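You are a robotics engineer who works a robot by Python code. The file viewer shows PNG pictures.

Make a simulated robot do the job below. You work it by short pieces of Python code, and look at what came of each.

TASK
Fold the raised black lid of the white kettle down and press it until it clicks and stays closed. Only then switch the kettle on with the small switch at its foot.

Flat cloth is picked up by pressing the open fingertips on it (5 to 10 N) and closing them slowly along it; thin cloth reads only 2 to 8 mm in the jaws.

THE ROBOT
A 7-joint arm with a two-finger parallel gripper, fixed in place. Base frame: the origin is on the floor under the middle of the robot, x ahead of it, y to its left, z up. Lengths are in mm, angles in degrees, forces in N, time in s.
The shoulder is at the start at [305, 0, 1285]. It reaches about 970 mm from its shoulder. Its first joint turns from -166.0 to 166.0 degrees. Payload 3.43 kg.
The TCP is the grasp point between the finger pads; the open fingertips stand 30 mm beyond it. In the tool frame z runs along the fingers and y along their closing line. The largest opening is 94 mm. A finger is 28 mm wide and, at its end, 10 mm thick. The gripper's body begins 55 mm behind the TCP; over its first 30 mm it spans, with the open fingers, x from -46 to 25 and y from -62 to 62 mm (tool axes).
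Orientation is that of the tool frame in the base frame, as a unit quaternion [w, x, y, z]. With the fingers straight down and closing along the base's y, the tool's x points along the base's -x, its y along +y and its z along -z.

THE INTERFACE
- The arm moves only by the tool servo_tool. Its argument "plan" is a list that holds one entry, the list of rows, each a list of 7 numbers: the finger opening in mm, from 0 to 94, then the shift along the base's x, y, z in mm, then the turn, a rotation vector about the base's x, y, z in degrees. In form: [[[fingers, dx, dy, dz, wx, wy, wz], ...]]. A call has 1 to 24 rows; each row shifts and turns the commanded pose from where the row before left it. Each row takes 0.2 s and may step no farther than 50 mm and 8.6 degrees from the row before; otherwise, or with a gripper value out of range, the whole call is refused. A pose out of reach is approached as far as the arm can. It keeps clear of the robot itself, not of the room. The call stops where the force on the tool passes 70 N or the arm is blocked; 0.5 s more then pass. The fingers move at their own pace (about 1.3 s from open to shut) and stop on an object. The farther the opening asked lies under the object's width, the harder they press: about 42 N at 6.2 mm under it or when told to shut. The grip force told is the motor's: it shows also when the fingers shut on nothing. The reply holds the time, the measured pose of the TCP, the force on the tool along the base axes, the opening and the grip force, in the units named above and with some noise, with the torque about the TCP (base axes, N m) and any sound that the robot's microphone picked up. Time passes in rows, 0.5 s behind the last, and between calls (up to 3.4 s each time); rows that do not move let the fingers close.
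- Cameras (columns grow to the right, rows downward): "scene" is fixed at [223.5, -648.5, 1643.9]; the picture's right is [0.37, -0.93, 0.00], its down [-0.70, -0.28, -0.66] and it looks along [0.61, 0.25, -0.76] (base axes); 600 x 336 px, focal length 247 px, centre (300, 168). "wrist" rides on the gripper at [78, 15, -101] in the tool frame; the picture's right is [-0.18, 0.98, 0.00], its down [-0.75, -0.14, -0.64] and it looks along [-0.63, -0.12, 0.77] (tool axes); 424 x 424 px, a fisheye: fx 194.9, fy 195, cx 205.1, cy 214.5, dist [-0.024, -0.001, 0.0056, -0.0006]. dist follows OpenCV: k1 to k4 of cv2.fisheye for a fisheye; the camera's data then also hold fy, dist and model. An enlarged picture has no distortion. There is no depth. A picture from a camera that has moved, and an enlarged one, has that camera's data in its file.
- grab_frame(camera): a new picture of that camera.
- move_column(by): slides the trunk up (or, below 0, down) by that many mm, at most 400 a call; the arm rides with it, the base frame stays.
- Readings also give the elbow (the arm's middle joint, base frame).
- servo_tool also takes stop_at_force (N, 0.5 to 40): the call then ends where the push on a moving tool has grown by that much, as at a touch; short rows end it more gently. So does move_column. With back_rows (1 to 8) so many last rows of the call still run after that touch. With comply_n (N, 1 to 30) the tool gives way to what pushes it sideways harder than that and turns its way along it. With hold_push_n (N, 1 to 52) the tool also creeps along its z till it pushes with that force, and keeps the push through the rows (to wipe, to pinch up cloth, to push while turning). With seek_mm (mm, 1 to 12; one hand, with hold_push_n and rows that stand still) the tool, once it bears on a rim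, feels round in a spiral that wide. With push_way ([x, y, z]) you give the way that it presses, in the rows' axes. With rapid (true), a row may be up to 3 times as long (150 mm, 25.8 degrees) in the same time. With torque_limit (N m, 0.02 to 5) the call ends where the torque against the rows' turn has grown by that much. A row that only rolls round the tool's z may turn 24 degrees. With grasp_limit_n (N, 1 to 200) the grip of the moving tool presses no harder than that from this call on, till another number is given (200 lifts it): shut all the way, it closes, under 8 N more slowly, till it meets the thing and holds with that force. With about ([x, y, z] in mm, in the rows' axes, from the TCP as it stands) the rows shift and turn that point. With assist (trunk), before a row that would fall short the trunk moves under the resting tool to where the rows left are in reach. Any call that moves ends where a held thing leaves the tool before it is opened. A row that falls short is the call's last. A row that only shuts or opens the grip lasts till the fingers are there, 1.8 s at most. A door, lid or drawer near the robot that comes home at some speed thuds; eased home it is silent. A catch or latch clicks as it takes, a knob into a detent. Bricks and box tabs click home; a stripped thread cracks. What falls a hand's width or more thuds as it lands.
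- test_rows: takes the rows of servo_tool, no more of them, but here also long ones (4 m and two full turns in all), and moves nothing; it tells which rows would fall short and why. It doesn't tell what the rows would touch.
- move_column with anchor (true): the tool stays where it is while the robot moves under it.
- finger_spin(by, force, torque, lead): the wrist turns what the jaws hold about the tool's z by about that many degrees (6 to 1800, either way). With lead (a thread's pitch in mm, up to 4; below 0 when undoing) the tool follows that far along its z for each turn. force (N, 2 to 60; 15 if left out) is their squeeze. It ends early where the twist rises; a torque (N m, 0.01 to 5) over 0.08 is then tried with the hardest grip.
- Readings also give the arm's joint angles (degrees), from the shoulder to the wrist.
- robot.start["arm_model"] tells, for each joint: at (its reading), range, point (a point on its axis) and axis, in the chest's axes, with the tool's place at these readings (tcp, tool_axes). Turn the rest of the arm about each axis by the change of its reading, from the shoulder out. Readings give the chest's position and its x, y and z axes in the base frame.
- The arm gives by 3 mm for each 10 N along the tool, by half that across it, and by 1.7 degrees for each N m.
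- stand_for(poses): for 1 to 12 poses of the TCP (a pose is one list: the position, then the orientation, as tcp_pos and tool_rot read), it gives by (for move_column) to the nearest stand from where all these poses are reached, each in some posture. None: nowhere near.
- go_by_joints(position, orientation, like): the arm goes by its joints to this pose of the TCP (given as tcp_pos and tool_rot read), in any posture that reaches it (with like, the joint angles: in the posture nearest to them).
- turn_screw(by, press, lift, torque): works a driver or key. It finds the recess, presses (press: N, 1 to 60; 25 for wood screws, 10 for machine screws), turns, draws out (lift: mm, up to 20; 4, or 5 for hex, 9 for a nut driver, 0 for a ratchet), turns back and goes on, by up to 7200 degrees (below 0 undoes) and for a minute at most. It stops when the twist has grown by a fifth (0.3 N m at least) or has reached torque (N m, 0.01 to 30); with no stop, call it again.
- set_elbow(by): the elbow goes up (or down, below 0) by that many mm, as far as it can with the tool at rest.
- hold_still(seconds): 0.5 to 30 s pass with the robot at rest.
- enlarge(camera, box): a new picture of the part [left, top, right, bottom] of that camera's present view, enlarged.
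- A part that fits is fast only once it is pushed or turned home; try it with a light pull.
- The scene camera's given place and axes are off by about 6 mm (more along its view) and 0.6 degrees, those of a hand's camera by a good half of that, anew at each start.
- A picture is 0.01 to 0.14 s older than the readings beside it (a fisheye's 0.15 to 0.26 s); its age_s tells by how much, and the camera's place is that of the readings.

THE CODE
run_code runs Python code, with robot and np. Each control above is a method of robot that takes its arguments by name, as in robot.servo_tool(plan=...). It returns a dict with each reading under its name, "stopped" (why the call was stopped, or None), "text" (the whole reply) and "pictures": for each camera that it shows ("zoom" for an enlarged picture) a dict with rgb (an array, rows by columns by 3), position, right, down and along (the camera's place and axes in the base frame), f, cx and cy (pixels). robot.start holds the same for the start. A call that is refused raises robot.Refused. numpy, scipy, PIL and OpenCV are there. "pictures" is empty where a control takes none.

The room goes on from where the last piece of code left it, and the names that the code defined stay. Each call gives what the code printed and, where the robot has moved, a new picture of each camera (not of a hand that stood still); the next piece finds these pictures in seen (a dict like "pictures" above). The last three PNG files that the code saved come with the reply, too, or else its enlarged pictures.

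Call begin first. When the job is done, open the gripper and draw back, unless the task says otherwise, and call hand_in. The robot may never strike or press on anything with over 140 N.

Request:
begin()

```text
The code runs in /workdir/runs/start0.
t: 0.0
tcp_pos: [484.2, -312.6, 1330.3]
tool_rot: [-0.001, 0.001, 1.0, 0.0]
force: [0.1, -0.5, 0.0]
wrist_torque: [0.01, 0.01, -0.03]
finger_gap: 93.9
gripper_force: 0.1
joint angles: [3.7, 102.6, 55.9, 121.9, 59.7, 110.4, 44.9]
elbow: [691.3, -57.3, 1394.4]
trunk travel left (down, up): [-400.0, 90.0]
chest position: [306.9, -1.4, 1284.1]
chest axes: [[1.0, 0.0, -0.0015], [0.0, 1.0, 0.0002], [0.0015, -0.0002, 1.0]]
at 0 s; pictures: scene, wrist
```

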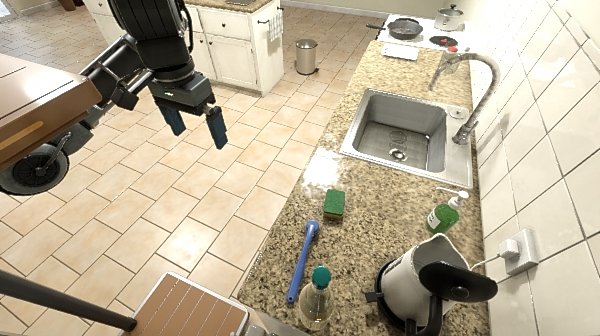

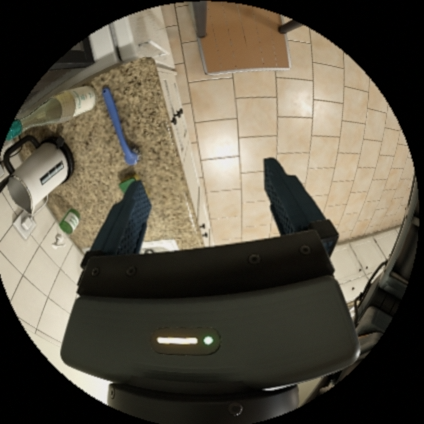

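```python
import numpy as np
from PIL import Image
print(robot.start.keys())
print(robot.start['arm_model'])
for k,v in robot.start['pictures'].items():
    print(k,{a:b for a,b in v.items() if a!='rgb'})
r1=robot.enlarge(camera='scene',box=[350,210,530,336])
r2=robot.enlarge(camera='wrist',box=[0,110,110,240])
for r in (r1,r2):
    print({a:b for a,b in r['pictures']['zoom'].items() if a!='rgb'}, r['pictures']['zoom']['rgb'].shape)
```

```text
dict_keys(['stopped', 'text', 't', 'tcp_pos', 'tool_rot', 'force', 'wrist_torque', 'finger_gap', 'gripper_force', 'joint angles', 'elbow', 'trunk travel left (down, up)', 'chest position', 'chest axes', 'pictures', 'arm_model'])
{'at': [3.71, 102.55, 55.95, 121.93, 59.68, 110.42, 44.95], 'range': [[-164.0, 164.0], [-84.0, 124.0], [-147.0, 147.0], [2.0, 147.0], [-164.0, 164.0], [-115.0, 115.0], [-172.0, 172.0]], 'point': [[-2.1, 0.3, 101.3], [-1.9, 0.3, 1.3], [115.8, -7.3, 27.7], [383.4, -57.1, 110.8], [336.2, -151.7, 169.1], [174.8, -312.3, 253.6], [174.9, -312.4, 183.6]], 'axis': [[0.0015, -0.0002, -1.0], [-0.0647, -0.9979, 0.0002], [0.9737, -0.0631, 0.2188], [0.1447, -0.5706, -0.8084], [-0.6642, -0.6615, 0.3481], [0.7061, -0.7081, 0.0017], [0.0018, -0.0006, -1.0]], 'slides': [False, False, False, False, False, False, False], 'tcp': [175.2, -312.5, 48.6], 'tool_axes': [[-1.0, 0.0005, -0.0018], [0.0005, 1.0, -0.0006], [0.0018, -0.0006, -1.0]]}
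scene {'position': array([ 223.5, -648.5, 1643.9]), 'right': array([ 0.3748, -0.9271,  0.    ]), 'down': array([-0.7001, -0.2831, -0.6556]), 'along': array([ 0.6078,  0.2457, -0.7551]), 'f': 247.4, 'cx': 300.0, 'cy': 168.0, 'age_s': 0.076}
wrist {'position': array([ 407.1, -300.1, 1431.5]), 'right': array([ 0.1841,  0.9829, -0.0015]), 'down': array([ 0.754 , -0.1403,  0.6417]), 'along': array([ 0.6306, -0.1193, -0.7669]), 'f': 194.9, 'cx': 205.1, 'cy': 214.5, 'fy': 195.0, 'dist': array([-0.024 , -0.001 ,  0.0056, -0.0006]), 'model': 'fisheye', 'age_s': 0.193}
{'position': array([ 223.5, -648.5, 1643.9]), 'right': array([ 0.3748, -0.9271,  0.    ]), 'down': array([-0.7001, -0.2831, -0.6556]), 'along': array([ 0.6078,  0.2457, -0.7551]), 'f': 659.6, 'cx': -73.3, 'cy': -112.0, 'age_s': 0.076} (336, 600, 3)
{'position': array([ 407.1, -300.1, 1431.5]), 'right': array([ 0.1841,  0.9829, -0.0015]), 'down': array([ 0.754 , -0.1403,  0.6417]), 'along': array([ 0.6306, -0.1193, -0.7669]), 'f': 178.3, 'cx': 382.2, 'cy': 382.2, 'age_s': 0.193} (424, 424, 3)
at 0 s; pictures: 002_zoom.png, 003_zoom.png
```

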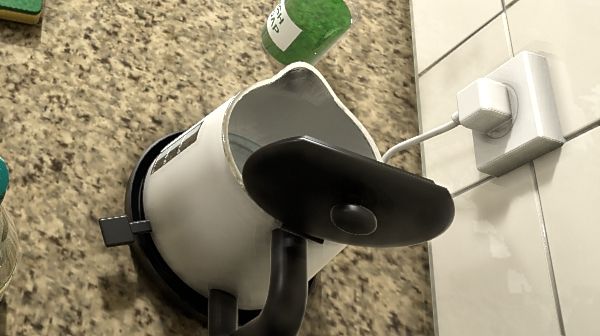

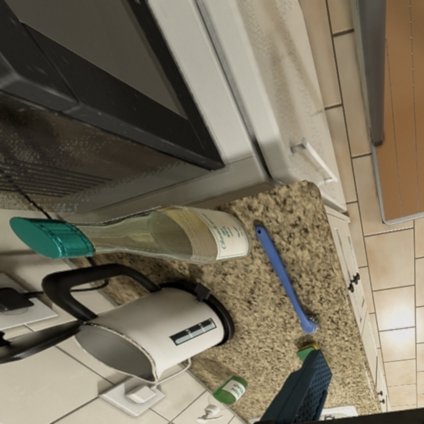

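```python
import cv2
from scipy.spatial.transform import Rotation as Rot
def ray(c,u,v):
    if c.get('model')=='fisheye':
        K=np.array([[c['f'],0,c['cx']],[0,c['fy'],c['cy']],[0,0,1.]])
        p=cv2.fisheye.undistortPoints(np.array([[[u,v]]],float),K,np.array(c['dist'],float))[0,0]
    else:
        p=[(u-c['cx'])/c['f'],(v-c['cy'])/c['f']]
    d=np.array(c['along'])+p[0]*np.array(c['right'])+p[1]*np.array(c['down'])
    return np.array(c['position'],float),d/np.linalg.norm(d)
def proj(c,P):
    q=np.array(P,float)-c['position']
    x,y,z=q@c['right'],q@c['down'],q@c['along']
    if c.get('model')=='fisheye':
        r=np.hypot(x,y);th=np.arctan2(r,z);k=c['dist']
        td=th*(1+k[0]*th**2+k[1]*th**4+k[2]*th**6+k[3]*th**8)
        return np.array([c['cx']+c['f']*td*x/r,c['cy']+c['fy']*td*y/r])
    return np.array([c['cx']+c['f']*x/z,c['cy']+c['f']*y/z])
def tri(*obs):
    A=np.zeros((3,3));b=np.zeros(3);rs=[]
    for c,u,v in obs:
        o,d=ray(c,u,v);M=np.eye(3)-np.outer(d,d);A+=M;b+=M@o;rs.append((o,M))
    P=np.linalg.solve(A,b)
    return P.round(1),[round(float(np.linalg.norm(M@(P-o))),1) for o,M in rs]
def onz(c,u,v,z):
    o,d=ray(c,u,v);return (o+d*(z-o[2])/d[2]).round(1)
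S0=robot.start['pictures']['scene'];W0=robot.start['pictures']['wrist']
Z1=r1['pictures']['zoom'];Z2=r2['pictures']['zoom']
print('switch',tri((Z1,116,231),(Z2,202,291)))
print('spout',tri((Z1,300,63),(Z2,155,383)))
print('bottle cap',tri((S0,321,275),(Z2,14,222)))
print('brush end',tri((S0,290,301),(Z2,259,229)))
print('brush head',tri((S0,313,226),(Z2,309,326)))
print('counter corner',tri((S0,238,297),(Z2,314,183)))
print(robot.start['text'])
```

```text
switch (array([ 437.2, -751.1,  961. ]), [5.2, 5.2])
spout (array([ 567.8, -842.1, 1132.9]), [3.8, 3.8])
bottle cap (array([ 349.3, -626.3, 1221.3]), [11.5, 11.5])
brush end (array([ 357.4, -561.5,  929.5]), [6.1, 6.1])
brush head (array([ 575., -546.,  940.]), [6.8, 6.8])
counter corner (array([ 315.6, -423.2,  911.4]), [8.6, 8.6])
t: 0.0
tcp_pos: [484.2, -312.6, 1330.3]
tool_rot: [-0.001, 0.001, 1.0, 0.0]
force: [0.1, -0.5, 0.0]
wrist_torque: [0.01, 0.01, -0.03]
finger_gap: 93.9
gripper_force: 0.1
joint angles: [3.7, 102.6, 55.9, 121.9, 59.7, 110.4, 44.9]
elbow: [691.3, -57.3, 1394.4]
trunk travel left (down, up): [-400.0, 90.0]
chest position: [306.9, -1.4, 1284.1]
chest axes: [[1.0, 0.0, -0.0015], [0.0, 1.0, 0.0002], [0.0015, -0.0002, 1.0]]
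at 0 s; pictures: none, as the robot has not moved
```

```python
def q2R(q): return Rot.from_quat([q[1],q[2],q[3],q[0]])
def R2q(R):
    x,y,z,w=R.as_quat();return [w,x,y,z]
state={'p':np.array(robot.start['tcp_pos'],float),'R':q2R(robot.start['tool_rot']),'g':94}
def upd(r):
    state['p']=np.array(r['tcp_pos'],float);state['R']=q2R(r['tool_rot']);state['r']=r
def rows_to(p,R=None,g=None,step=30,ang=6,p0=None,R0=None):
    p0=state['p'] if p0 is None else p0; R0=state['R'] if R0 is None else R0
    if R is None:R=R0
    if g is None:g=state['g']
    d=np.array(p,float)-p0;w=(R*R0.inv()).as_rotvec(degrees=True)
    n=int(max(1,np.ceil(np.linalg.norm(d)/step),np.ceil(np.linalg.norm(w)/ang)))
    return [[g,*(d/n).tolist(),*(w/n).tolist()] for i in range(n)]
def brief(r):
    print('stopped',r['stopped'],'| tcp',r['tcp_pos'],'| F',r['force'],'| T',r['wrist_torque'],'| gap',r['finger_gap'],'| J',r['joint angles'],'| elbow',r['elbow'])
    for l in r['text'].splitlines():
        if any(s in l.lower() for s in ('sound','click','thud','heard','short')):print('   >>',l)
def go(p,R=None,g=None,step=30,ang=6,**kw):
    rows=rows_to(p,R,g,step,ang)
    if g is not None: state['g']=g
    for i in range(0,len(rows),24):
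        r=robot.servo_tool(plan=[rows[i:i+24]],**kw);upd(r);brief(r)
        if r['stopped']:break
    return r
Rdown=Rot.from_matrix(np.array([[-1,0,0],[0,1,0],[0,0,-1.]]).T)
def yawR(a): return Rot.from_euler('z',a,degrees=True)*Rdown
rows=rows_to([560,-600,1350],yawR(-90))
print(robot.test_rows(plan=[rows])['text'])
```

```text
every row is in reach
at 0 s; pictures: scene, wrist
```

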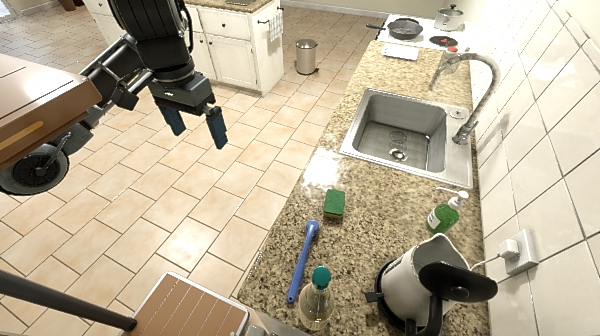

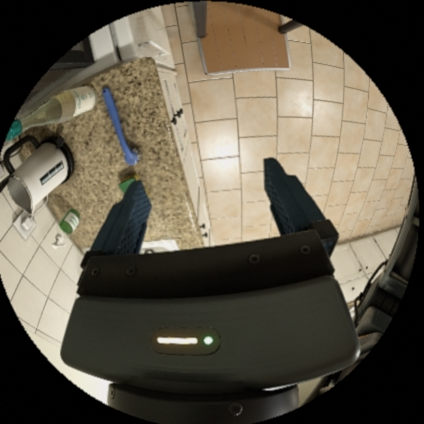

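```python
r=go([560,-580,1350],yawR(-90))
```

```text
stopped None | tcp [560.2, -580.8, 1349.0] | F [-0.6, 0.7, -0.1] | T [0.01, 0.01, -0.01] | gap 93.9 | J [34.9, 108.7, 75.8, 63.4, 78.7, 110.6, 167.3] | elbow [592.8, -247.0, 1425.3]
at 4 s; pictures: scene, wrist
```

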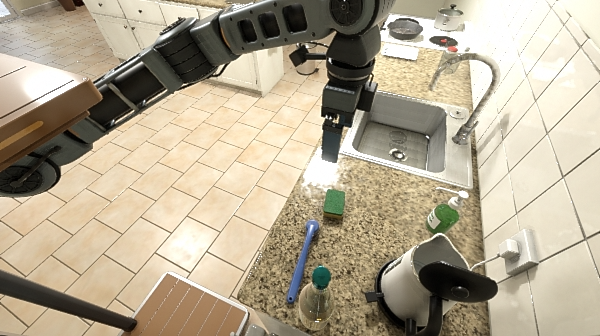

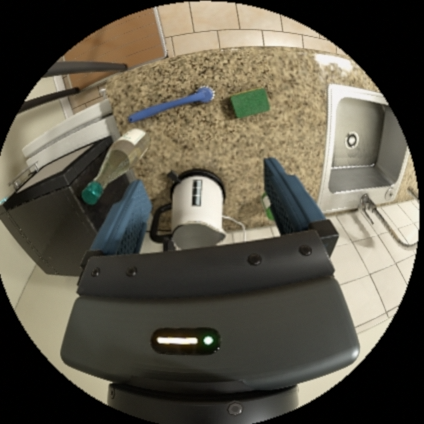

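```python
W1=seen['wrist']
z=robot.enlarge(camera='wrist',box=[140,150,260,270]);Z3=z['pictures']['zoom']
Rv=Rot.from_euler('x',-35,degrees=True)*yawR(-80)
print(robot.test_rows(plan=[rows_to([560,-640,1300],Rv)])['text'])
r=go([560,-640,1300],Rv)
```

```text
every row is in reach
stopped None | tcp [560.1, -639.0, 1301.4] | F [0.1, -0.5, -0.5] | T [0.0, 0.02, 0.01] | gap 93.9 | J [24.0, 98.0, 71.8, 86.3, 95.9, 76.0, 148.1] | elbow [651.8, -195.9, 1357.8]
at 6 s; pictures: scene, wrist, 008_zoom.png
```

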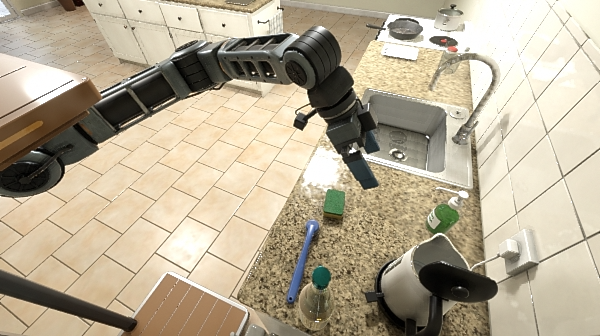

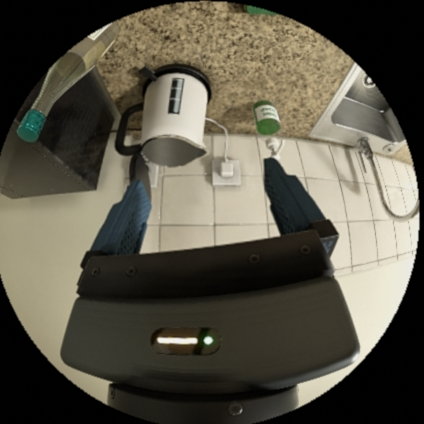

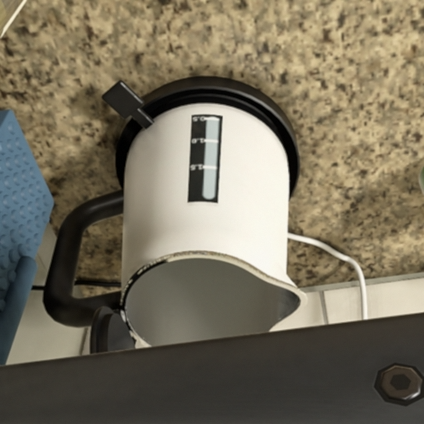

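```python
W2=seen['wrist']
z=robot.enlarge(camera='wrist',box=[100,55,240,195]);Z4=z['pictures']['zoom']
r=go([490,-680,1320],Rv)
z=robot.enlarge(camera='wrist',box=[120,50,300,230]);Z5=z['pictures']['zoom']
```

```text
stopped None | tcp [488.2, -681.1, 1320.4] | F [-0.7, -0.3, 0.0] | T [0.02, -0.03, 0.01] | gap 93.9 | J [33.2, 101.5, 73.7, 82.2, 97.2, 76.4, 141.5] | elbow [614.2, -244.4, 1378.3]
at 7 s; pictures: scene, wrist, 012_zoom.png, 014_zoom.png
```

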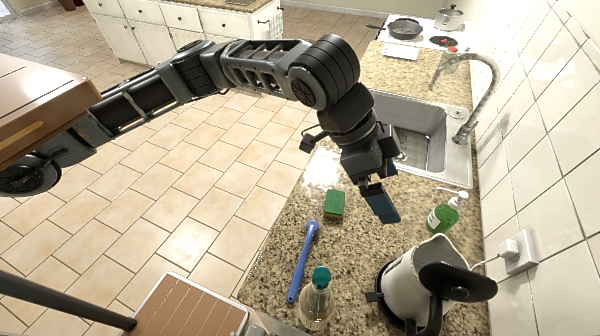

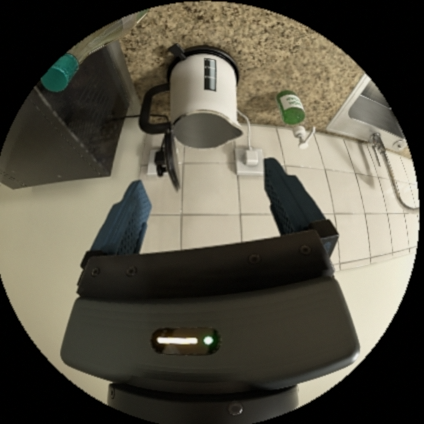

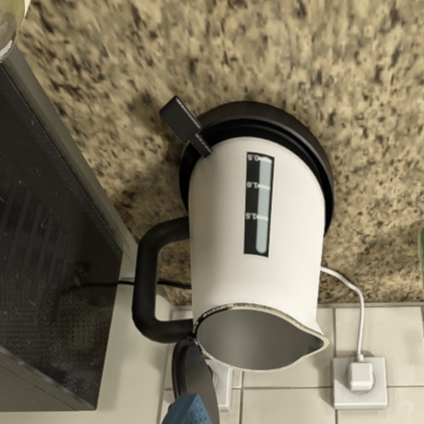

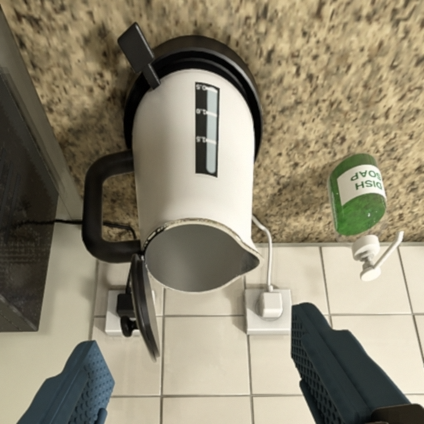

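```python
W3=seen['wrist']
z=robot.enlarge(camera='wrist',box=[145,95,255,205]);Z6=z['pictures']['zoom']
z=robot.enlarge(camera='wrist',box=[150,25,220,95]);Z7=z['pictures']['zoom']
z=robot.enlarge(camera='scene',box=[400,225,510,320]);Z8=z['pictures']['zoom']
def show(c,name,s=2,pts=None,crop=None):
    im=Image.fromarray(c['rgb']).resize((c['rgb'].shape[1]*s,c['rgb'].shape[0]*s),Image.LANCZOS)
    a=np.array(im).copy()
    if pts is not None:
        for P in pts:
            u,v=proj(c,P)
            if np.isfinite(u) and abs(u)<5000 and abs(v)<5000: cv2.circle(a,(int(round((u+.5)*s-.5)),int(round((v+.5)*s-.5))),2,(255,0,0),-1)
    Image.fromarray(a).save(name)
show(Z6,'a.png');show(Z7,'b.png');show(Z8,'c.png')
```

```text
at 7 s; pictures: a.png, b.png, c.png
```

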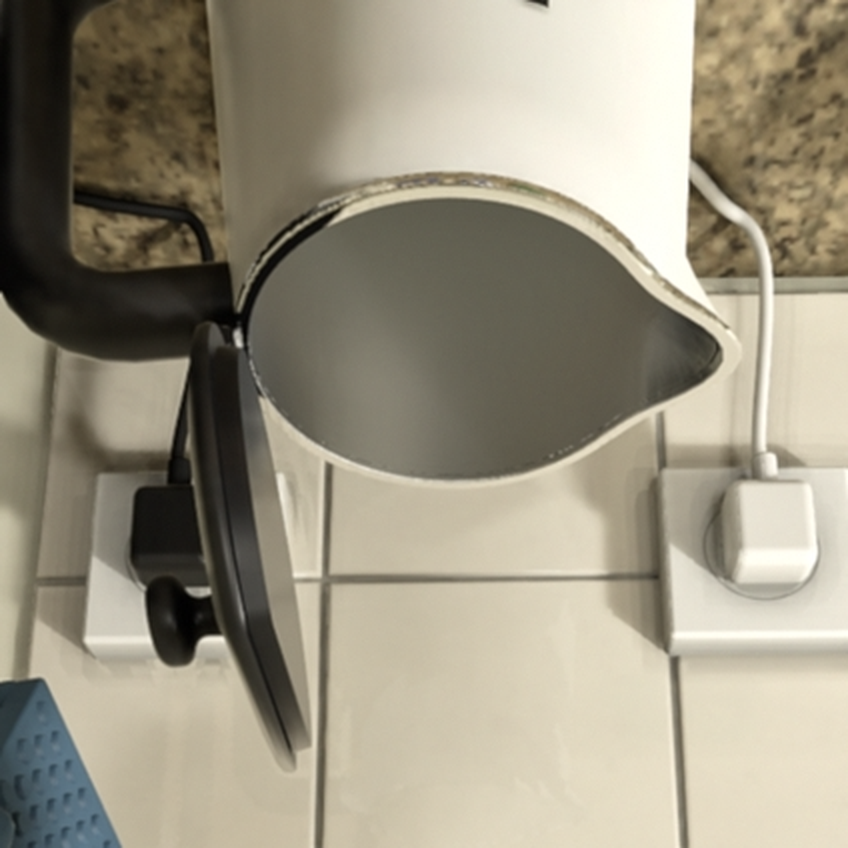

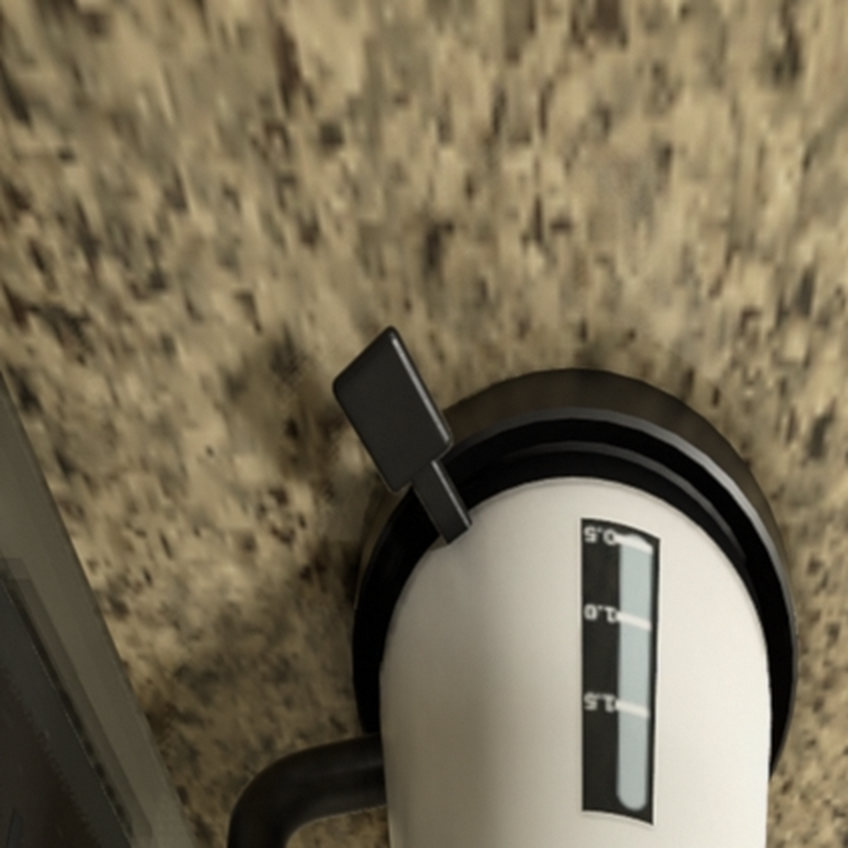

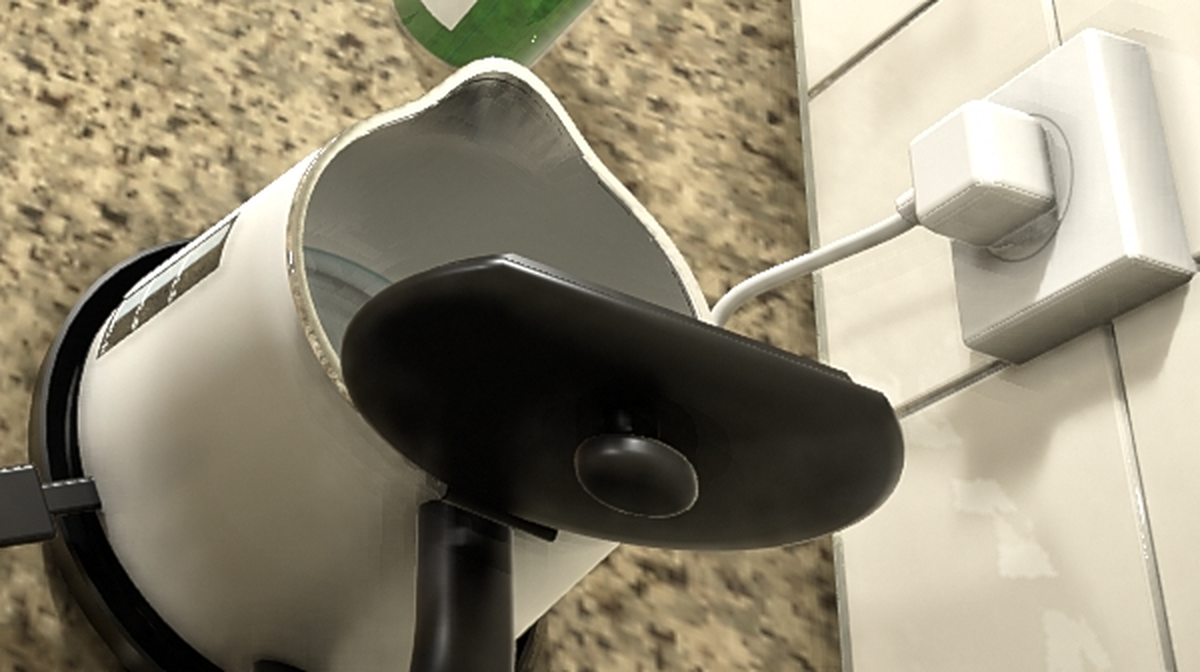

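```python
h=lambda c,u,v:(c,(u+.5)/2-.5,(v+.5)/2-.5)
print('spout',tri(h(Z6,740,345),h(Z8,497,58),(Z4,328,342),(Z3,307,299)))
print('spout wrist only',tri(h(Z6,740,345),(Z4,328,342),(Z3,307,299)))
print('knob',tri(h(Z6,157,621),h(Z8,637,477)))
print('far corner',tri(h(Z6,292,770),h(Z8,885,395)))
print('near corner',tri(h(Z6,250,628),h(Z8,503,257)))
sw=[]
for a,b,c,d in zip([(392,327),(333,385),(392,492),(453,440)],[(175,96),(159,111),(186,141),(202,127)],[(120,81),(102,96),(127,119),(143,103)],[(98,219),(106,246),(134,241),(127,215)]):
    print('sw',tri(h(Z7,*a),(Z4,*b),(Z3,*c),(Z1,*d)),tri(h(Z7,*a),(Z4,*b),(Z3,*c)))
from scipy.optimize import least_squares
rimobs=[h(Z6,*p) for p in [(450,175),(350,195),(270,250),(243,300),(280,425),(350,470),(450,488),(550,470),(550,192)]]+[h(Z8,*p) for p in [(290,230),(305,170),(300,320),(340,395),(690,275),(650,222)]]+[(Z4,*p) for p in [(250,303),(210,312),(195,328),(215,358),(260,371)]]+[(Z3,*p) for p in [(200,250),(150,265),(125,295)]]
def res(x):
    out=[]
    for c,u,v in rimobs:
        o,d=ray(c,u,v);P=o+d*(x[2]-o[2])/d[2];out.append(np.hypot(P[0]-x[0],P[1]-x[1])-x[3])
    return out
s=least_squares(res,[500,-850,1130,60]);print(s.x,np.round(s.fun,1))
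```

```text
spout (array([ 567.8, -841. , 1129.8]), [3.7, 7.3, 4.0, 0.9])
spout wrist only (array([ 566.8, -848.8, 1121.3]), [1.5, 1.5, 1.7])
knob (array([ 416.8, -842.4, 1211.8]), [5.6, 5.6])
far corner (array([ 445.3, -883.8, 1235.1]), [4.6, 4.6])
near corner (array([ 446.9, -805.1, 1233.2]), [5.1, 5.1])
sw (array([ 439.4, -728.3,  968. ]), [2.3, 4.8, 2.2, 7.1]) (array([ 434.2, -733.9,  951.8]), [2.3, 2.1, 0.6])
sw (array([ 419.9, -740.2,  965.7]), [2.8, 5.1, 2.5, 7.4]) (array([ 412.8, -748.2,  945.5]), [2.7, 2.1, 0.8])
sw (array([ 433.7, -764.4,  965.3]), [4.0, 5.3, 1.2, 6.8]) (array([ 424.4, -780. ,  934. ]), [2.0, 2.0, 0.4])
sw (array([ 453.1, -752.8,  965.6]), [2.3, 5.0, 2.6, 8.0]) (array([ 448.2, -759.4,  948.8]), [2.4, 1.8, 0.7])
[ 491.31753086 -856.3923378  1116.99444873   63.30587837] [-1.3 -0.6  0.   0.2  1.2  1.8  0.3 -2.8 -2.9  0.4  4.7 -3.5 -7.1  0.5
  2.6  1.3  1.7  3.7  0.1 -3.8  0.9  1.   1.8]
at 7 s; pictures: none, as the robot has not moved
```

```python
def toolR(tilt,az=-90,camtop=False):
    # tool z leans 'tilt' from straight down toward azimuth az
    a=np.radians(az);t=np.radians(tilt)
    hd=np.array([np.cos(a),np.sin(a),0]);z=hd*np.sin(t)+np.array([0,0,-np.cos(t)])
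    x=-(hd*np.cos(t)+np.array([0,0,np.sin(t)]))
    if camtop:x=-x
    return Rot.from_matrix(np.array([x,np.cross(z,x),z]).T)
for tilt in (30,40,50,60):
  for az in (-90,-80):
    R=toolR(tilt,az,True)
    print(tilt,az,robot.stand_for(poses=[[410,-840,1250,*R2q(R)],[525,-840,1150,*R2q(R)]])['text'])
Ra=toolR(50,-90)
print(robot.test_rows(plan=[rows_to([520,-710,1230],Ra)])['text'])
```

```text
30 -90 by: None
30 -80 by: None
40 -90 by: None
40 -80 by: None
50 -90 by: 0.0
50 -80 by: 0.0
60 -90 by: 0.0
60 -80 by: 0.0
every row is in reach
at 7 s; pictures: scene, wrist
```

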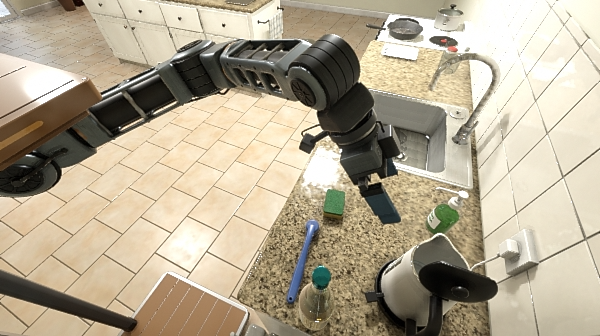

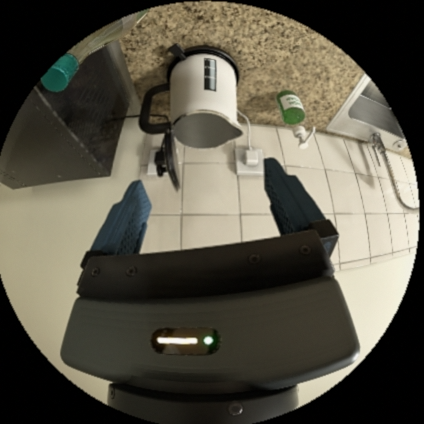

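```python
r=go([510,-710,1215],Ra)
r=robot.hold_still(seconds=0.6);upd(r)
W4=robot.grab_frame(camera='wrist')['pictures']['wrist']
print(proj(W4,[490,-850,1150]),proj(W4,[435,-750,955]))
u,v=proj(W4,[490,-850,1160])
Z9=robot.enlarge(camera='wrist',box=[int(u-75),int(v-75),int(u+75),int(v+75)])['pictures']['zoom']
u,v=proj(W4,[460,-770,955])
Z10=robot.enlarge(camera='wrist',box=[int(u-40),max(0,int(v-40)),int(u+40),int(v+40)])['pictures']['zoom']
show(Z9,'a.png');show(Z10,'b.png')
```

```text
stopped None | tcp [511.6, -710.1, 1215.2] | F [-0.8, 0.4, -0.2] | T [0.01, -0.01, -0.01] | gap 93.9 | J [28.2, 89.7, 80.2, 90.2, 116.0, 56.4, 146.4] | elbow [642.7, -226.0, 1288.5]
[196.10552855 167.33479897] [131.16301694  40.43502628]
at 9 s; pictures: scene, wrist, a.png, b.png
```

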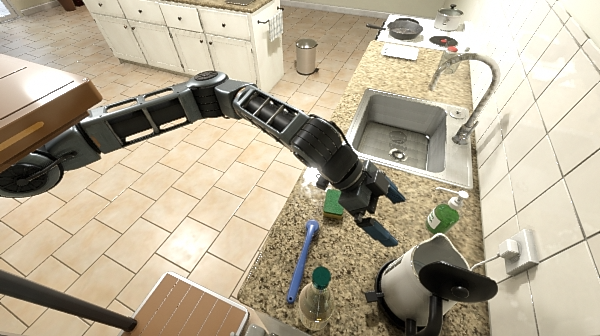

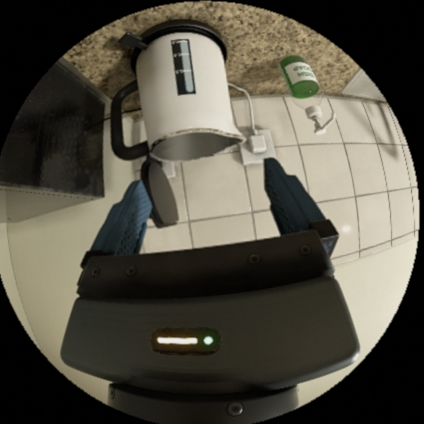

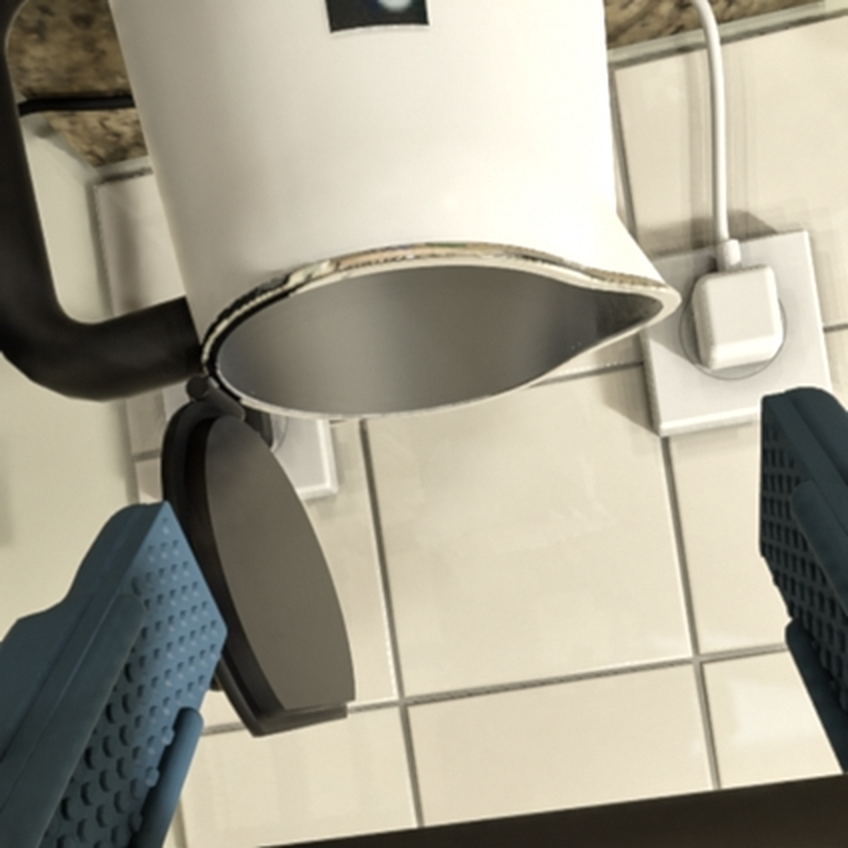

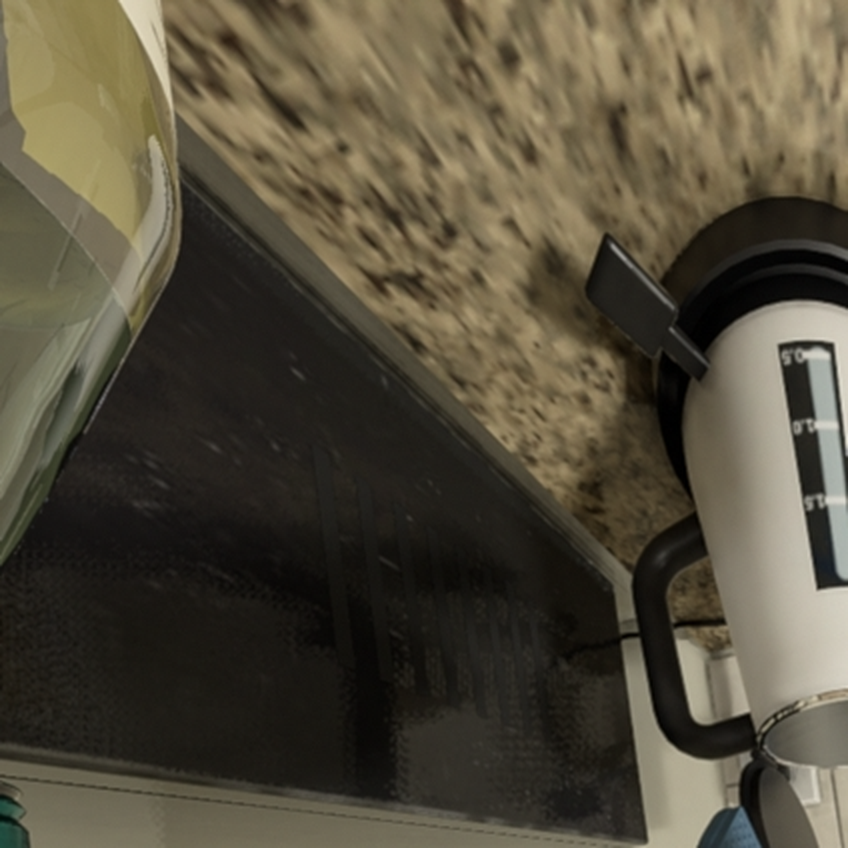

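```python
r=go([520,-700,1340],Ra)
Rmid=Ra*Rot.from_euler('z',-90,degrees=True)
r=go([520,-700,1340],Rmid,g=0,ang=8)
Rt=toolR(55,-90,True)
r=go([520,-700,1340],Rt,ang=8)
print(robot.test_rows(plan=[rows_to([500,-810,1300],Rt)])['text'])
```

```text
stopped None | tcp [521.5, -700.0, 1341.5] | F [1.3, 0.3, 1.8] | T [0.01, 0.0, 0.01] | gap 93.9 | J [28.6, 99.5, 72.7, 85.2, 104.5, 63.0, 151.4] | elbow [633.5, -220.3, 1360.5]
stopped None | tcp [518.5, -700.8, 1338.0] | F [-0.7, -0.1, 0.3] | T [0.01, 0.03, 0.03] | gap 0.0 | J [31.5, 91.5, 63.7, 85.8, 112.7, 71.0, 63.7] | elbow [631.2, -241.1, 1312.2]
stopped None | tcp [519.2, -699.3, 1341.4] | F [0.5, 0.2, -0.4] | T [0.03, 0.01, 0.01] | gap 0.0 | J [35.6, 81.2, 50.6, 88.8, 124.2, 77.5, -21.0] | elbow [612.8, -257.6, 1245.6]
every row is in reach
at 16 s; pictures: scene, wrist
```

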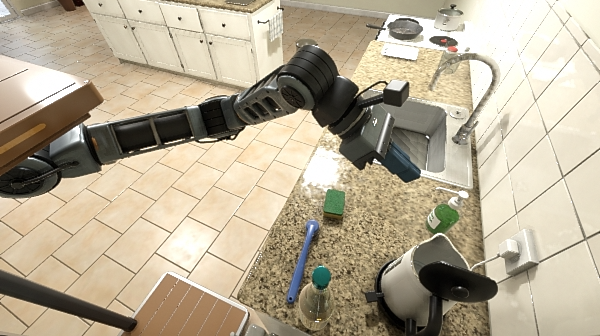

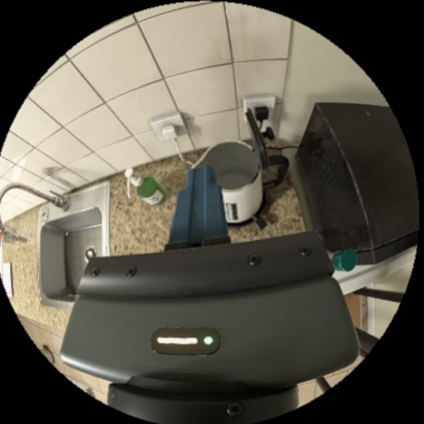

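```python
Z11=robot.enlarge(camera='wrist',box=[180,100,310,235])['pictures']['zoom']
r=go([545,-800,1290],Rt)
r=robot.hold_still(seconds=0.6);upd(r)
W5=robot.grab_frame(camera='wrist')['pictures']['wrist']
u,v=proj(W5,[460,-840,1160]);print(u,v)
Z12=robot.enlarge(camera='wrist',box=[int(u-75),int(v-75),int(u+75),int(v+75)])['pictures']['zoom']
show(Z11,'a.png');show(Z12,'b.png')
```

```text
stopped None | tcp [545.4, -797.7, 1291.7] | F [-1.5, 0.8, -0.9] | T [-0.03, 0.01, 0.01] | gap 0.0 | J [44.9, 82.6, 53.4, 64.8, 124.9, 64.4, -10.2] | elbow [567.8, -306.7, 1254.8]
279.7088708964837 198.3883725420829
at 18 s; pictures: scene, wrist, a.png, b.png
```

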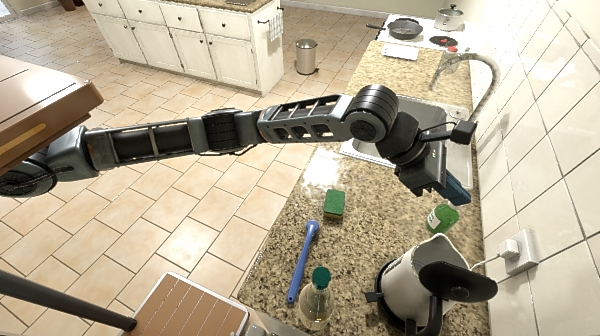

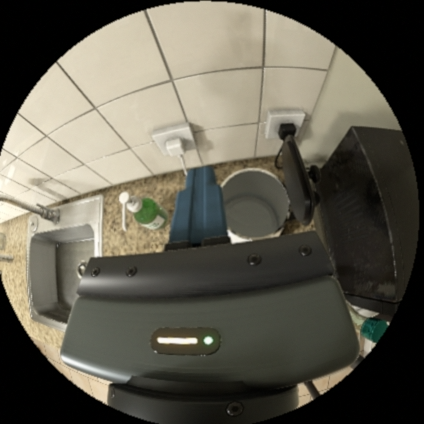

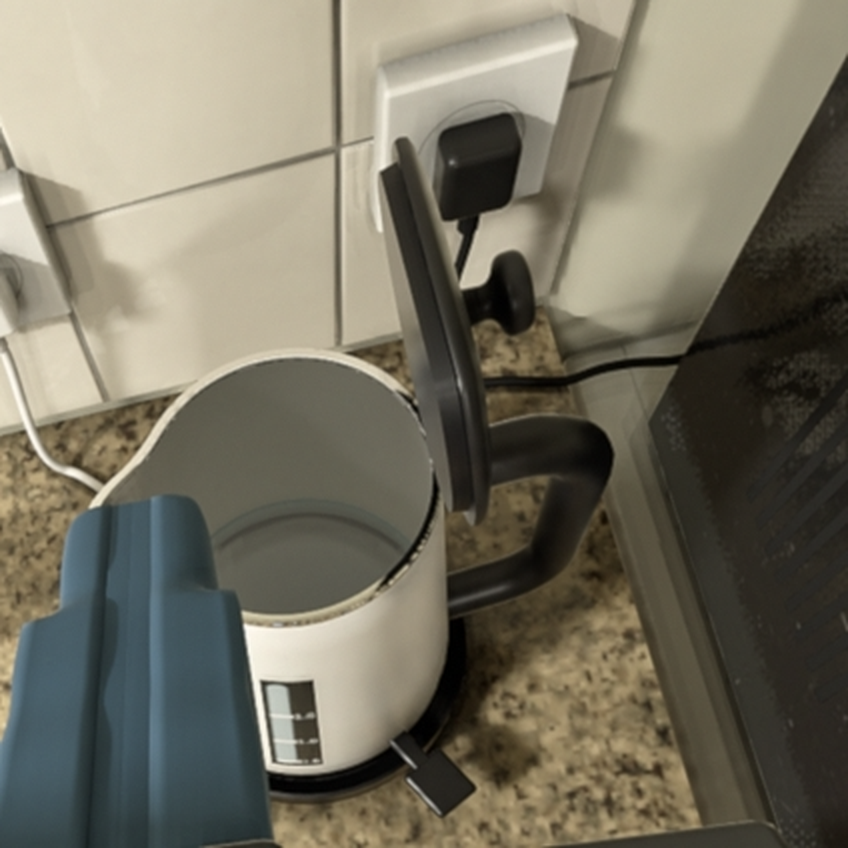

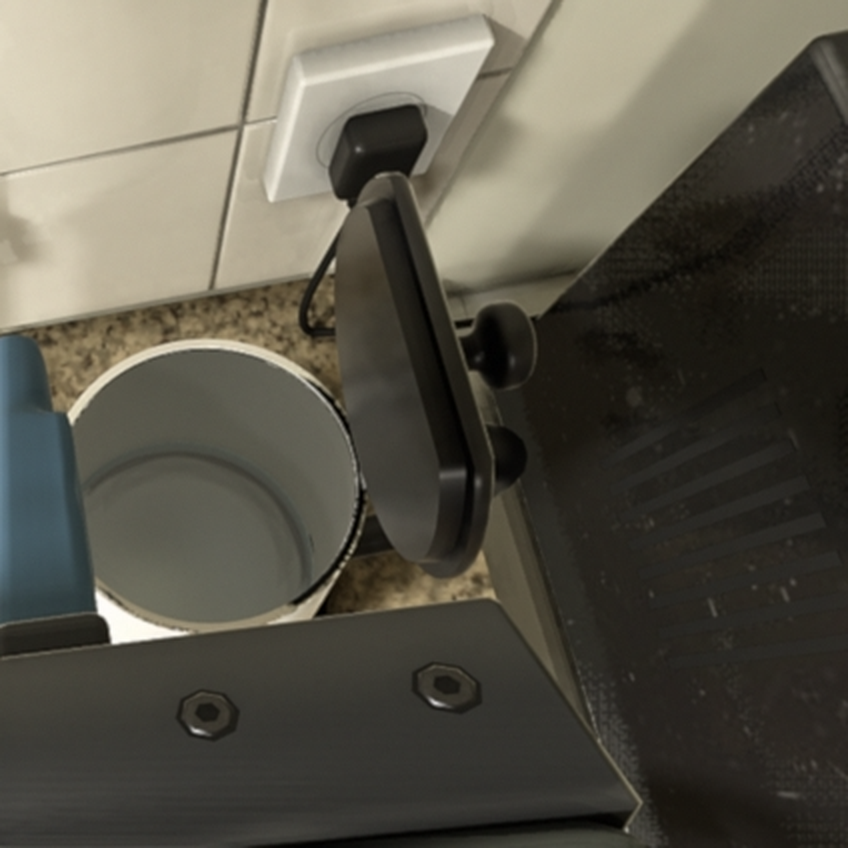

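```python
obs={
'spout':[h(Z6,740,345),h(Z8,497,58),(Z4,328,342),(Z3,307,299),h(Z9,680,297),(Z5,262,259)],
'knob':[h(Z6,155,621),h(Z8,637,477),h(Z11,524,292),h(Z12,522,346)],
'far':[h(Z6,292,770),h(Z8,885,395),h(Z11,400,140),h(Z9,347,715)],
'near':[h(Z8,503,257),h(Z9,255,735),h(Z11,462,375),h(Z12,482,465)],
's0':[h(Z7,392,327),(Z4,175,96),(Z3,120,81),(Z1,98,219),h(Z10,608,233),h(Z11,443,817)],
's1':[h(Z7,333,385),(Z4,159,111),(Z3,102,96),(Z1,106,246),h(Z10,586,292),h(Z11,477,788)],
's2':[h(Z7,392,492),(Z4,186,141),(Z3,127,119),(Z1,134,241),h(Z10,652,358),h(Z11,437,748)],
's3':[h(Z7,453,440),(Z4,202,127),(Z3,143,103),(Z1,127,215),h(Z10,680,310),h(Z11,405,779)],
'g1':[h(Z7,583,810),(Z4,244,252),(Z3,188,200),h(Z9,330,33),h(Z10,818,590),h(Z11,314,681),h(Z8,218,266)],
'g2':[h(Z7,654,824),(Z4,268,255),(Z3,218,202),h(Z9,429,24),h(Z11,261,681),h(Z8,237,214)],
'tile':[h(Z6,326,578),h(Z11,337,150),h(Z12,241,126),(Z5,162,316)],
}
wposes=[W0,W1,W2,W3,W4,W5]
def isscene(c): return np.linalg.norm(c['position']-S0['position'])<1
# wrist views: need camera frame of the un-zoomed picture at this place
def frame_of(c):
    for w in wposes:
        if np.linalg.norm(w['position']-c['position'])<5: return np.array([w['right'],w['down'],w['along']]).T
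    return None
Rt_cam=np.array([[-0.18,0.98,0],[-0.75,-0.14,-0.64],[-0.63,-0.12,0.77]]).T
FR={id(Z11):Rt.as_matrix()@Rt_cam}
def corr(c,x):
    c2=dict(c)
    if isscene(c):
        F=np.array([S0['right'],S0['down'],S0['along']]).T;e=x[6:12]
    else:
        F=c.get('F');
        if F is None:F=frame_of(c)
        if F is None:F=FR[id(c)]
        e=x[:6]
    dR=Rot.from_rotvec(F@e[:3],degrees=True)
    for k in ('right','down','along'):c2[k]=dR.apply(np.array(c[k]))
    c2['position']=c['position']+F@e[3:6]
    return c2
def bundle():
    names=list(obs);P0=np.array([tri(*obs[n])[0] for n in names])
    def res(x):
        out=list(x[:3]/.35)+list(x[3:6]/3.5)+list(x[6:9]/.6)+list(x[9:12]/7)
        for i,n in enumerate(names):
            P=x[12+3*i:15+3*i]
            for c,u,v in obs[n]:
                o,d=ray(corr(c,x),u,v);e=(P-o)-d*((P-o)@d);out+=list(e/1.2)
        return np.array(out)
    s=least_squares(res,np.r_[np.zeros(12),P0.ravel()],loss='soft_l1')
    print(s.x[:12].round(2))
    PP={}
    for n in names:
        PP[n],e=tri(*[(corr(c,s.x),u,v) for c,u,v in obs[n]]);print(n,PP[n],e)
    return s.x[:12],PP
X,PP=bundle()
rimobs2=rimobs+[h(Z9,*p) for p in [(430,243),(300,268),(205,345),(270,412),(400,417)]]+[h(Z11,*p) for p in [(300,350),(200,382),(390,375),(443,495),(380,592),(280,627)]]+[h(Z12,*p) for p in [(200,340),(100,382),(310,380),(365,490),(310,600),(200,634)]]
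def res(x):
    out=[]
    for c,u,v in rimobs2:
        o,d=ray(corr(c,X),u,v);P=o+d*(x[2]-o[2])/d[2];out.append(np.hypot(P[0]-x[0],P[1]-x[1])-x[3])
    return out
s=least_squares(res,[500,-850,1130,60],loss='soft_l1');print(s.x,np.round(s.fun,1))
```

```text
[ -0.03  -0.2   -0.18  -0.31   0.99   1.2   -1.2   -0.26  -0.    -6.04
  -1.07 -14.71]
spout [ 564.8 -850.  1121.2] [1.0, 0.3, 1.5, 1.7, 1.1, 1.1]
knob [ 410.9 -853.  1202.8] [3.4, 0.6, 2.4, 3.9]
far [ 440.1 -895.4 1227.9] [1.8, 0.4, 3.7, 2.3]
near [ 440.7 -812.6 1227.5] [0.2, 4.6, 2.5, 3.6]
s0 [ 428.6 -738.7  944.4] [3.8, 1.1, 1.1, 0.9, 3.1, 6.6]
s1 [ 407.9 -751.4  942.6] [3.8, 1.4, 1.5, 1.4, 1.9, 6.4]
s2 [ 422.7 -776.   943.9] [2.9, 1.9, 1.9, 1.2, 0.6, 4.5]
s3 [ 443.5 -763.4  944.3] [3.7, 1.0, 0.7, 0.8, 2.4, 5.8]
g1 [ 486.5 -786.3 1069.2] [2.6, 1.3, 1.7, 0.4, 1.0, 2.2, 0.9]
g2 [ 508.3 -790.6 1069. ] [3.2, 1.6, 0.8, 1.2, 2.2, 1.4]
tile [  430.8 -1048.1  1077.1] [3.2, 2.6, 7.0, 6.0]
[ 486.23465007 -852.04371747 1121.10954741   60.48456723] [-1.2 -1.6 -1.6 -1.4  1.5  3.7  3.9  2.1 -1.4 -1.9 -1.9  0.6  2.1 -0.3
 -2.1  2.6  0.4  1.5 -0.8 -1.3  2.2 -0.2 -0.5  5.3  5.6  1.3  2.4  0.8
 -0.8 -1.8  0.9  0.  -1.1  0.3 -2.6  1.2 -8.5 -8.  -3.3  1.9]
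at 18 s; pictures: none, as the robot has not moved
```

```python
C=lambda t:(corr(t[0],X),t[1],t[2])
print('hinge near',tri(C(h(Z9,198,386)),C(h(Z8,435,490))))
def onplane(t,P0,n):
    o,d=ray(*C(t));return (o+d*((np.array(P0)-o)@n)/(d@n)).round(1)
print('hinge far',onplane(h(Z8,557,535),[0,0,1128],np.array([0,0,1.])))
# side profile in the plane y=-853 from the side views
ny=np.array([0,1.,0])
for nm,t in [('knob top',h(Z6,147,620)),('knob foot',h(Z6,215,615)),('knob up',h(Z6,180,666)),('knob low',h(Z6,165,577)),('Z11 knob top',h(Z11,535,292)),('Z11 knob foot',h(Z11,466,305)),('Z12 knob foot',h(Z12,465,352)),('Z9 edge mid',h(Z9,303,726)),('handle top',h(Z9,110,400)),('handle Z6',h(Z6,130,360))]:
    print(nm,onplane(t,[0,-853,0],ny))
hg=np.array([421,-853,1128.]);a=np.radians(79)
e1=np.array([np.cos(a),0,np.sin(a)]);e2=np.array([-np.sin(a),0,np.cos(a)])
pts=[hg+e1*(64+62*np.cos(t))+ny*62*np.sin(t) for t in np.radians(np.arange(0,360,10)) if 62*np.cos(t)<42]
pts+=[np.array([487+61*np.cos(t),-852+61*np.sin(t),1121]) for t in np.radians(np.arange(0,360,10))]+[hg]
show(corr(Z9,X),'a.png',pts=pts);show(corr(Z8,X),'b.png',pts=pts);show(corr(Z12,X),'c.png',pts=pts)
```

```text
hinge near (array([ 421.8, -838.8, 1123.3]), [0.8, 0.8])
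hinge far [ 420.  -867.8 1128. ]
knob top [ 405.3 -853.  1203.1]
knob foot [ 423.2 -853.  1201.7]
knob up [ 414.8 -853.  1216.3]
knob low [ 409.3 -853.  1190.5]
Z11 knob top [ 409.2 -853.  1205.7]
Z11 knob foot [ 429.5 -853.  1205.8]
Z12 knob foot [ 426.8 -853.  1198.2]
Z9 edge mid [ 435.5 -853.  1228.2]
handle top [ 387.3 -853.  1117.4]
handle Z6 [ 395.4 -853.  1122.6]
at 18 s; pictures: a.png, b.png, c.png
```

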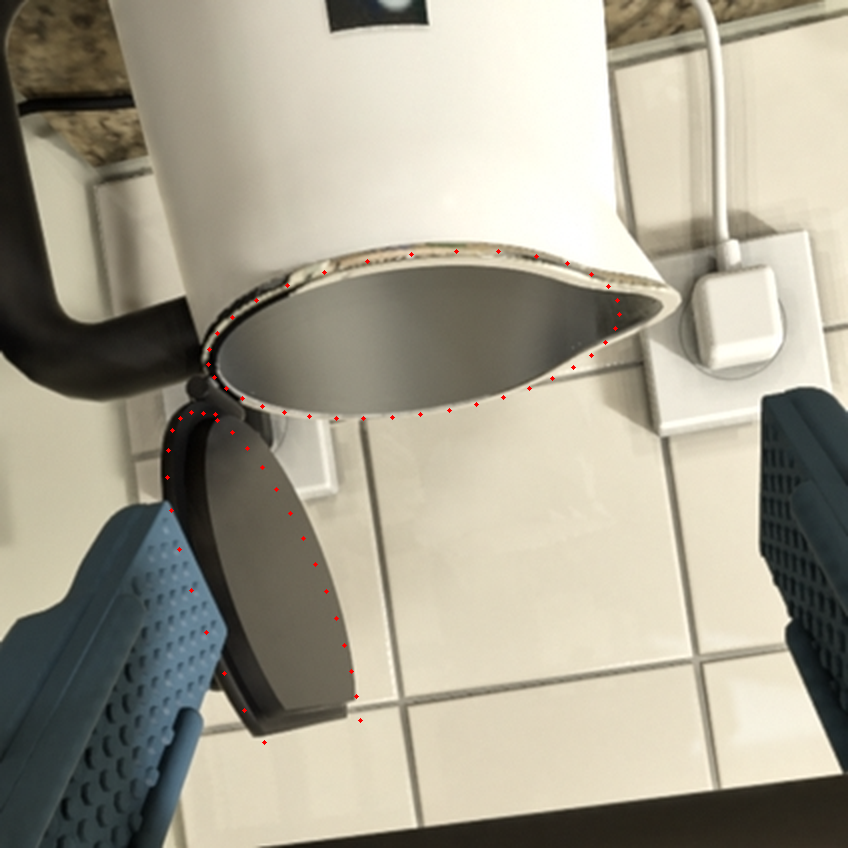

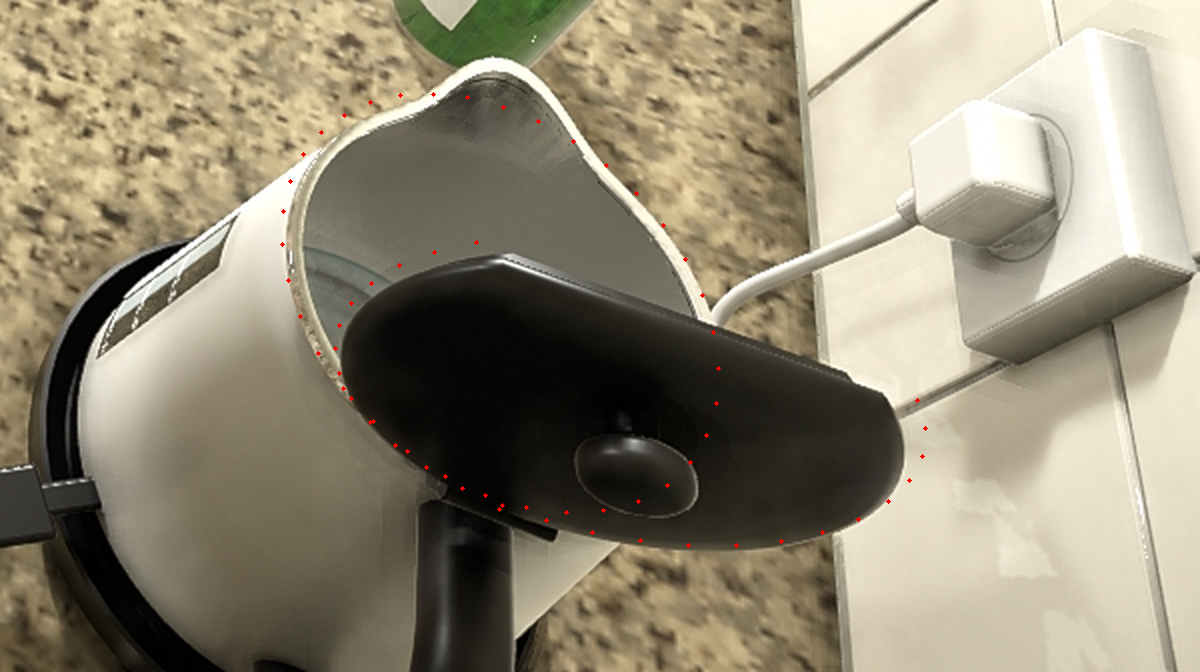

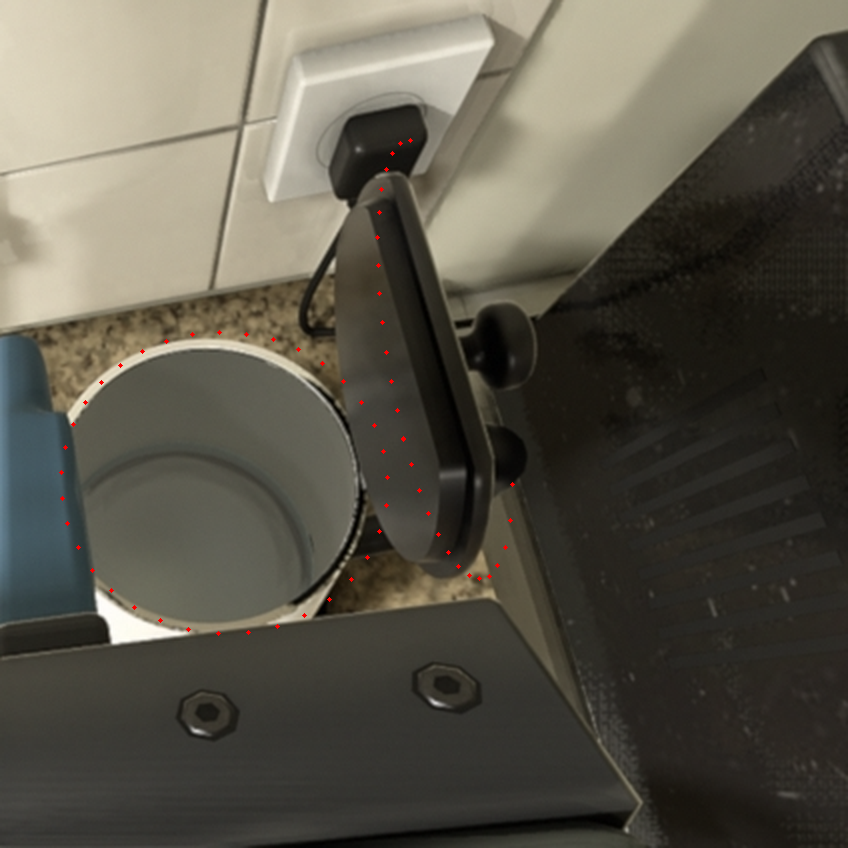

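```python
print('mw rear top corner',tri(C(h(Z12,815,40)),C(h(Z10,647,843)),C((Z4,96,410))))
print('bottle cap',tri(C((S0,321,275)),C((W1,90,197)),C((W2,27,133)),C((W3,54,79))))
hg=np.array([424,-853,1125.])
off=np.array([10,-16.5,-28.7])
def tcp_at(th,r=82,y=-824,n=6):
    t=np.radians(th)
    Q=np.array([hg[0]+r*np.cos(t)-n*np.sin(t),y,hg[2]+r*np.sin(t)+n*np.cos(t)])
    return Q-off
for th in (82,60,40,20,0):print(th,tcp_at(th).round(1))
p1=np.array([398,-807,1300.]);p2=np.array([398,-807,1236.])
rows=rows_to(p1,Rt,step=50)+rows_to(p2,Rt,p0=p1,R0=Rt,step=50)
pp=p2
for th in (82,60,40,20,0,-8):
    rows+=rows_to(tcp_at(th),Rt,p0=pp,R0=Rt,step=50);pp=tcp_at(th)
print(robot.test_rows(plan=[rows])['text'])
```

```text
mw rear top corner (array([ 239.6, -979.5, 1138.8]), [8.4, 3.8, 4.9])
bottle cap (array([ 347.7, -629.1, 1209.3]), [0.3, 0.5, 1.8, 2.0])
82 [ 419.5 -807.5 1235.7]
60 [ 449.8 -807.5 1227.7]
40 [ 473.  -807.5 1211. ]
20 [ 489.  -807.5 1187.4]
0 [ 496.  -807.5 1159.7]
every row is in reach
at 18 s; pictures: scene, wrist
```

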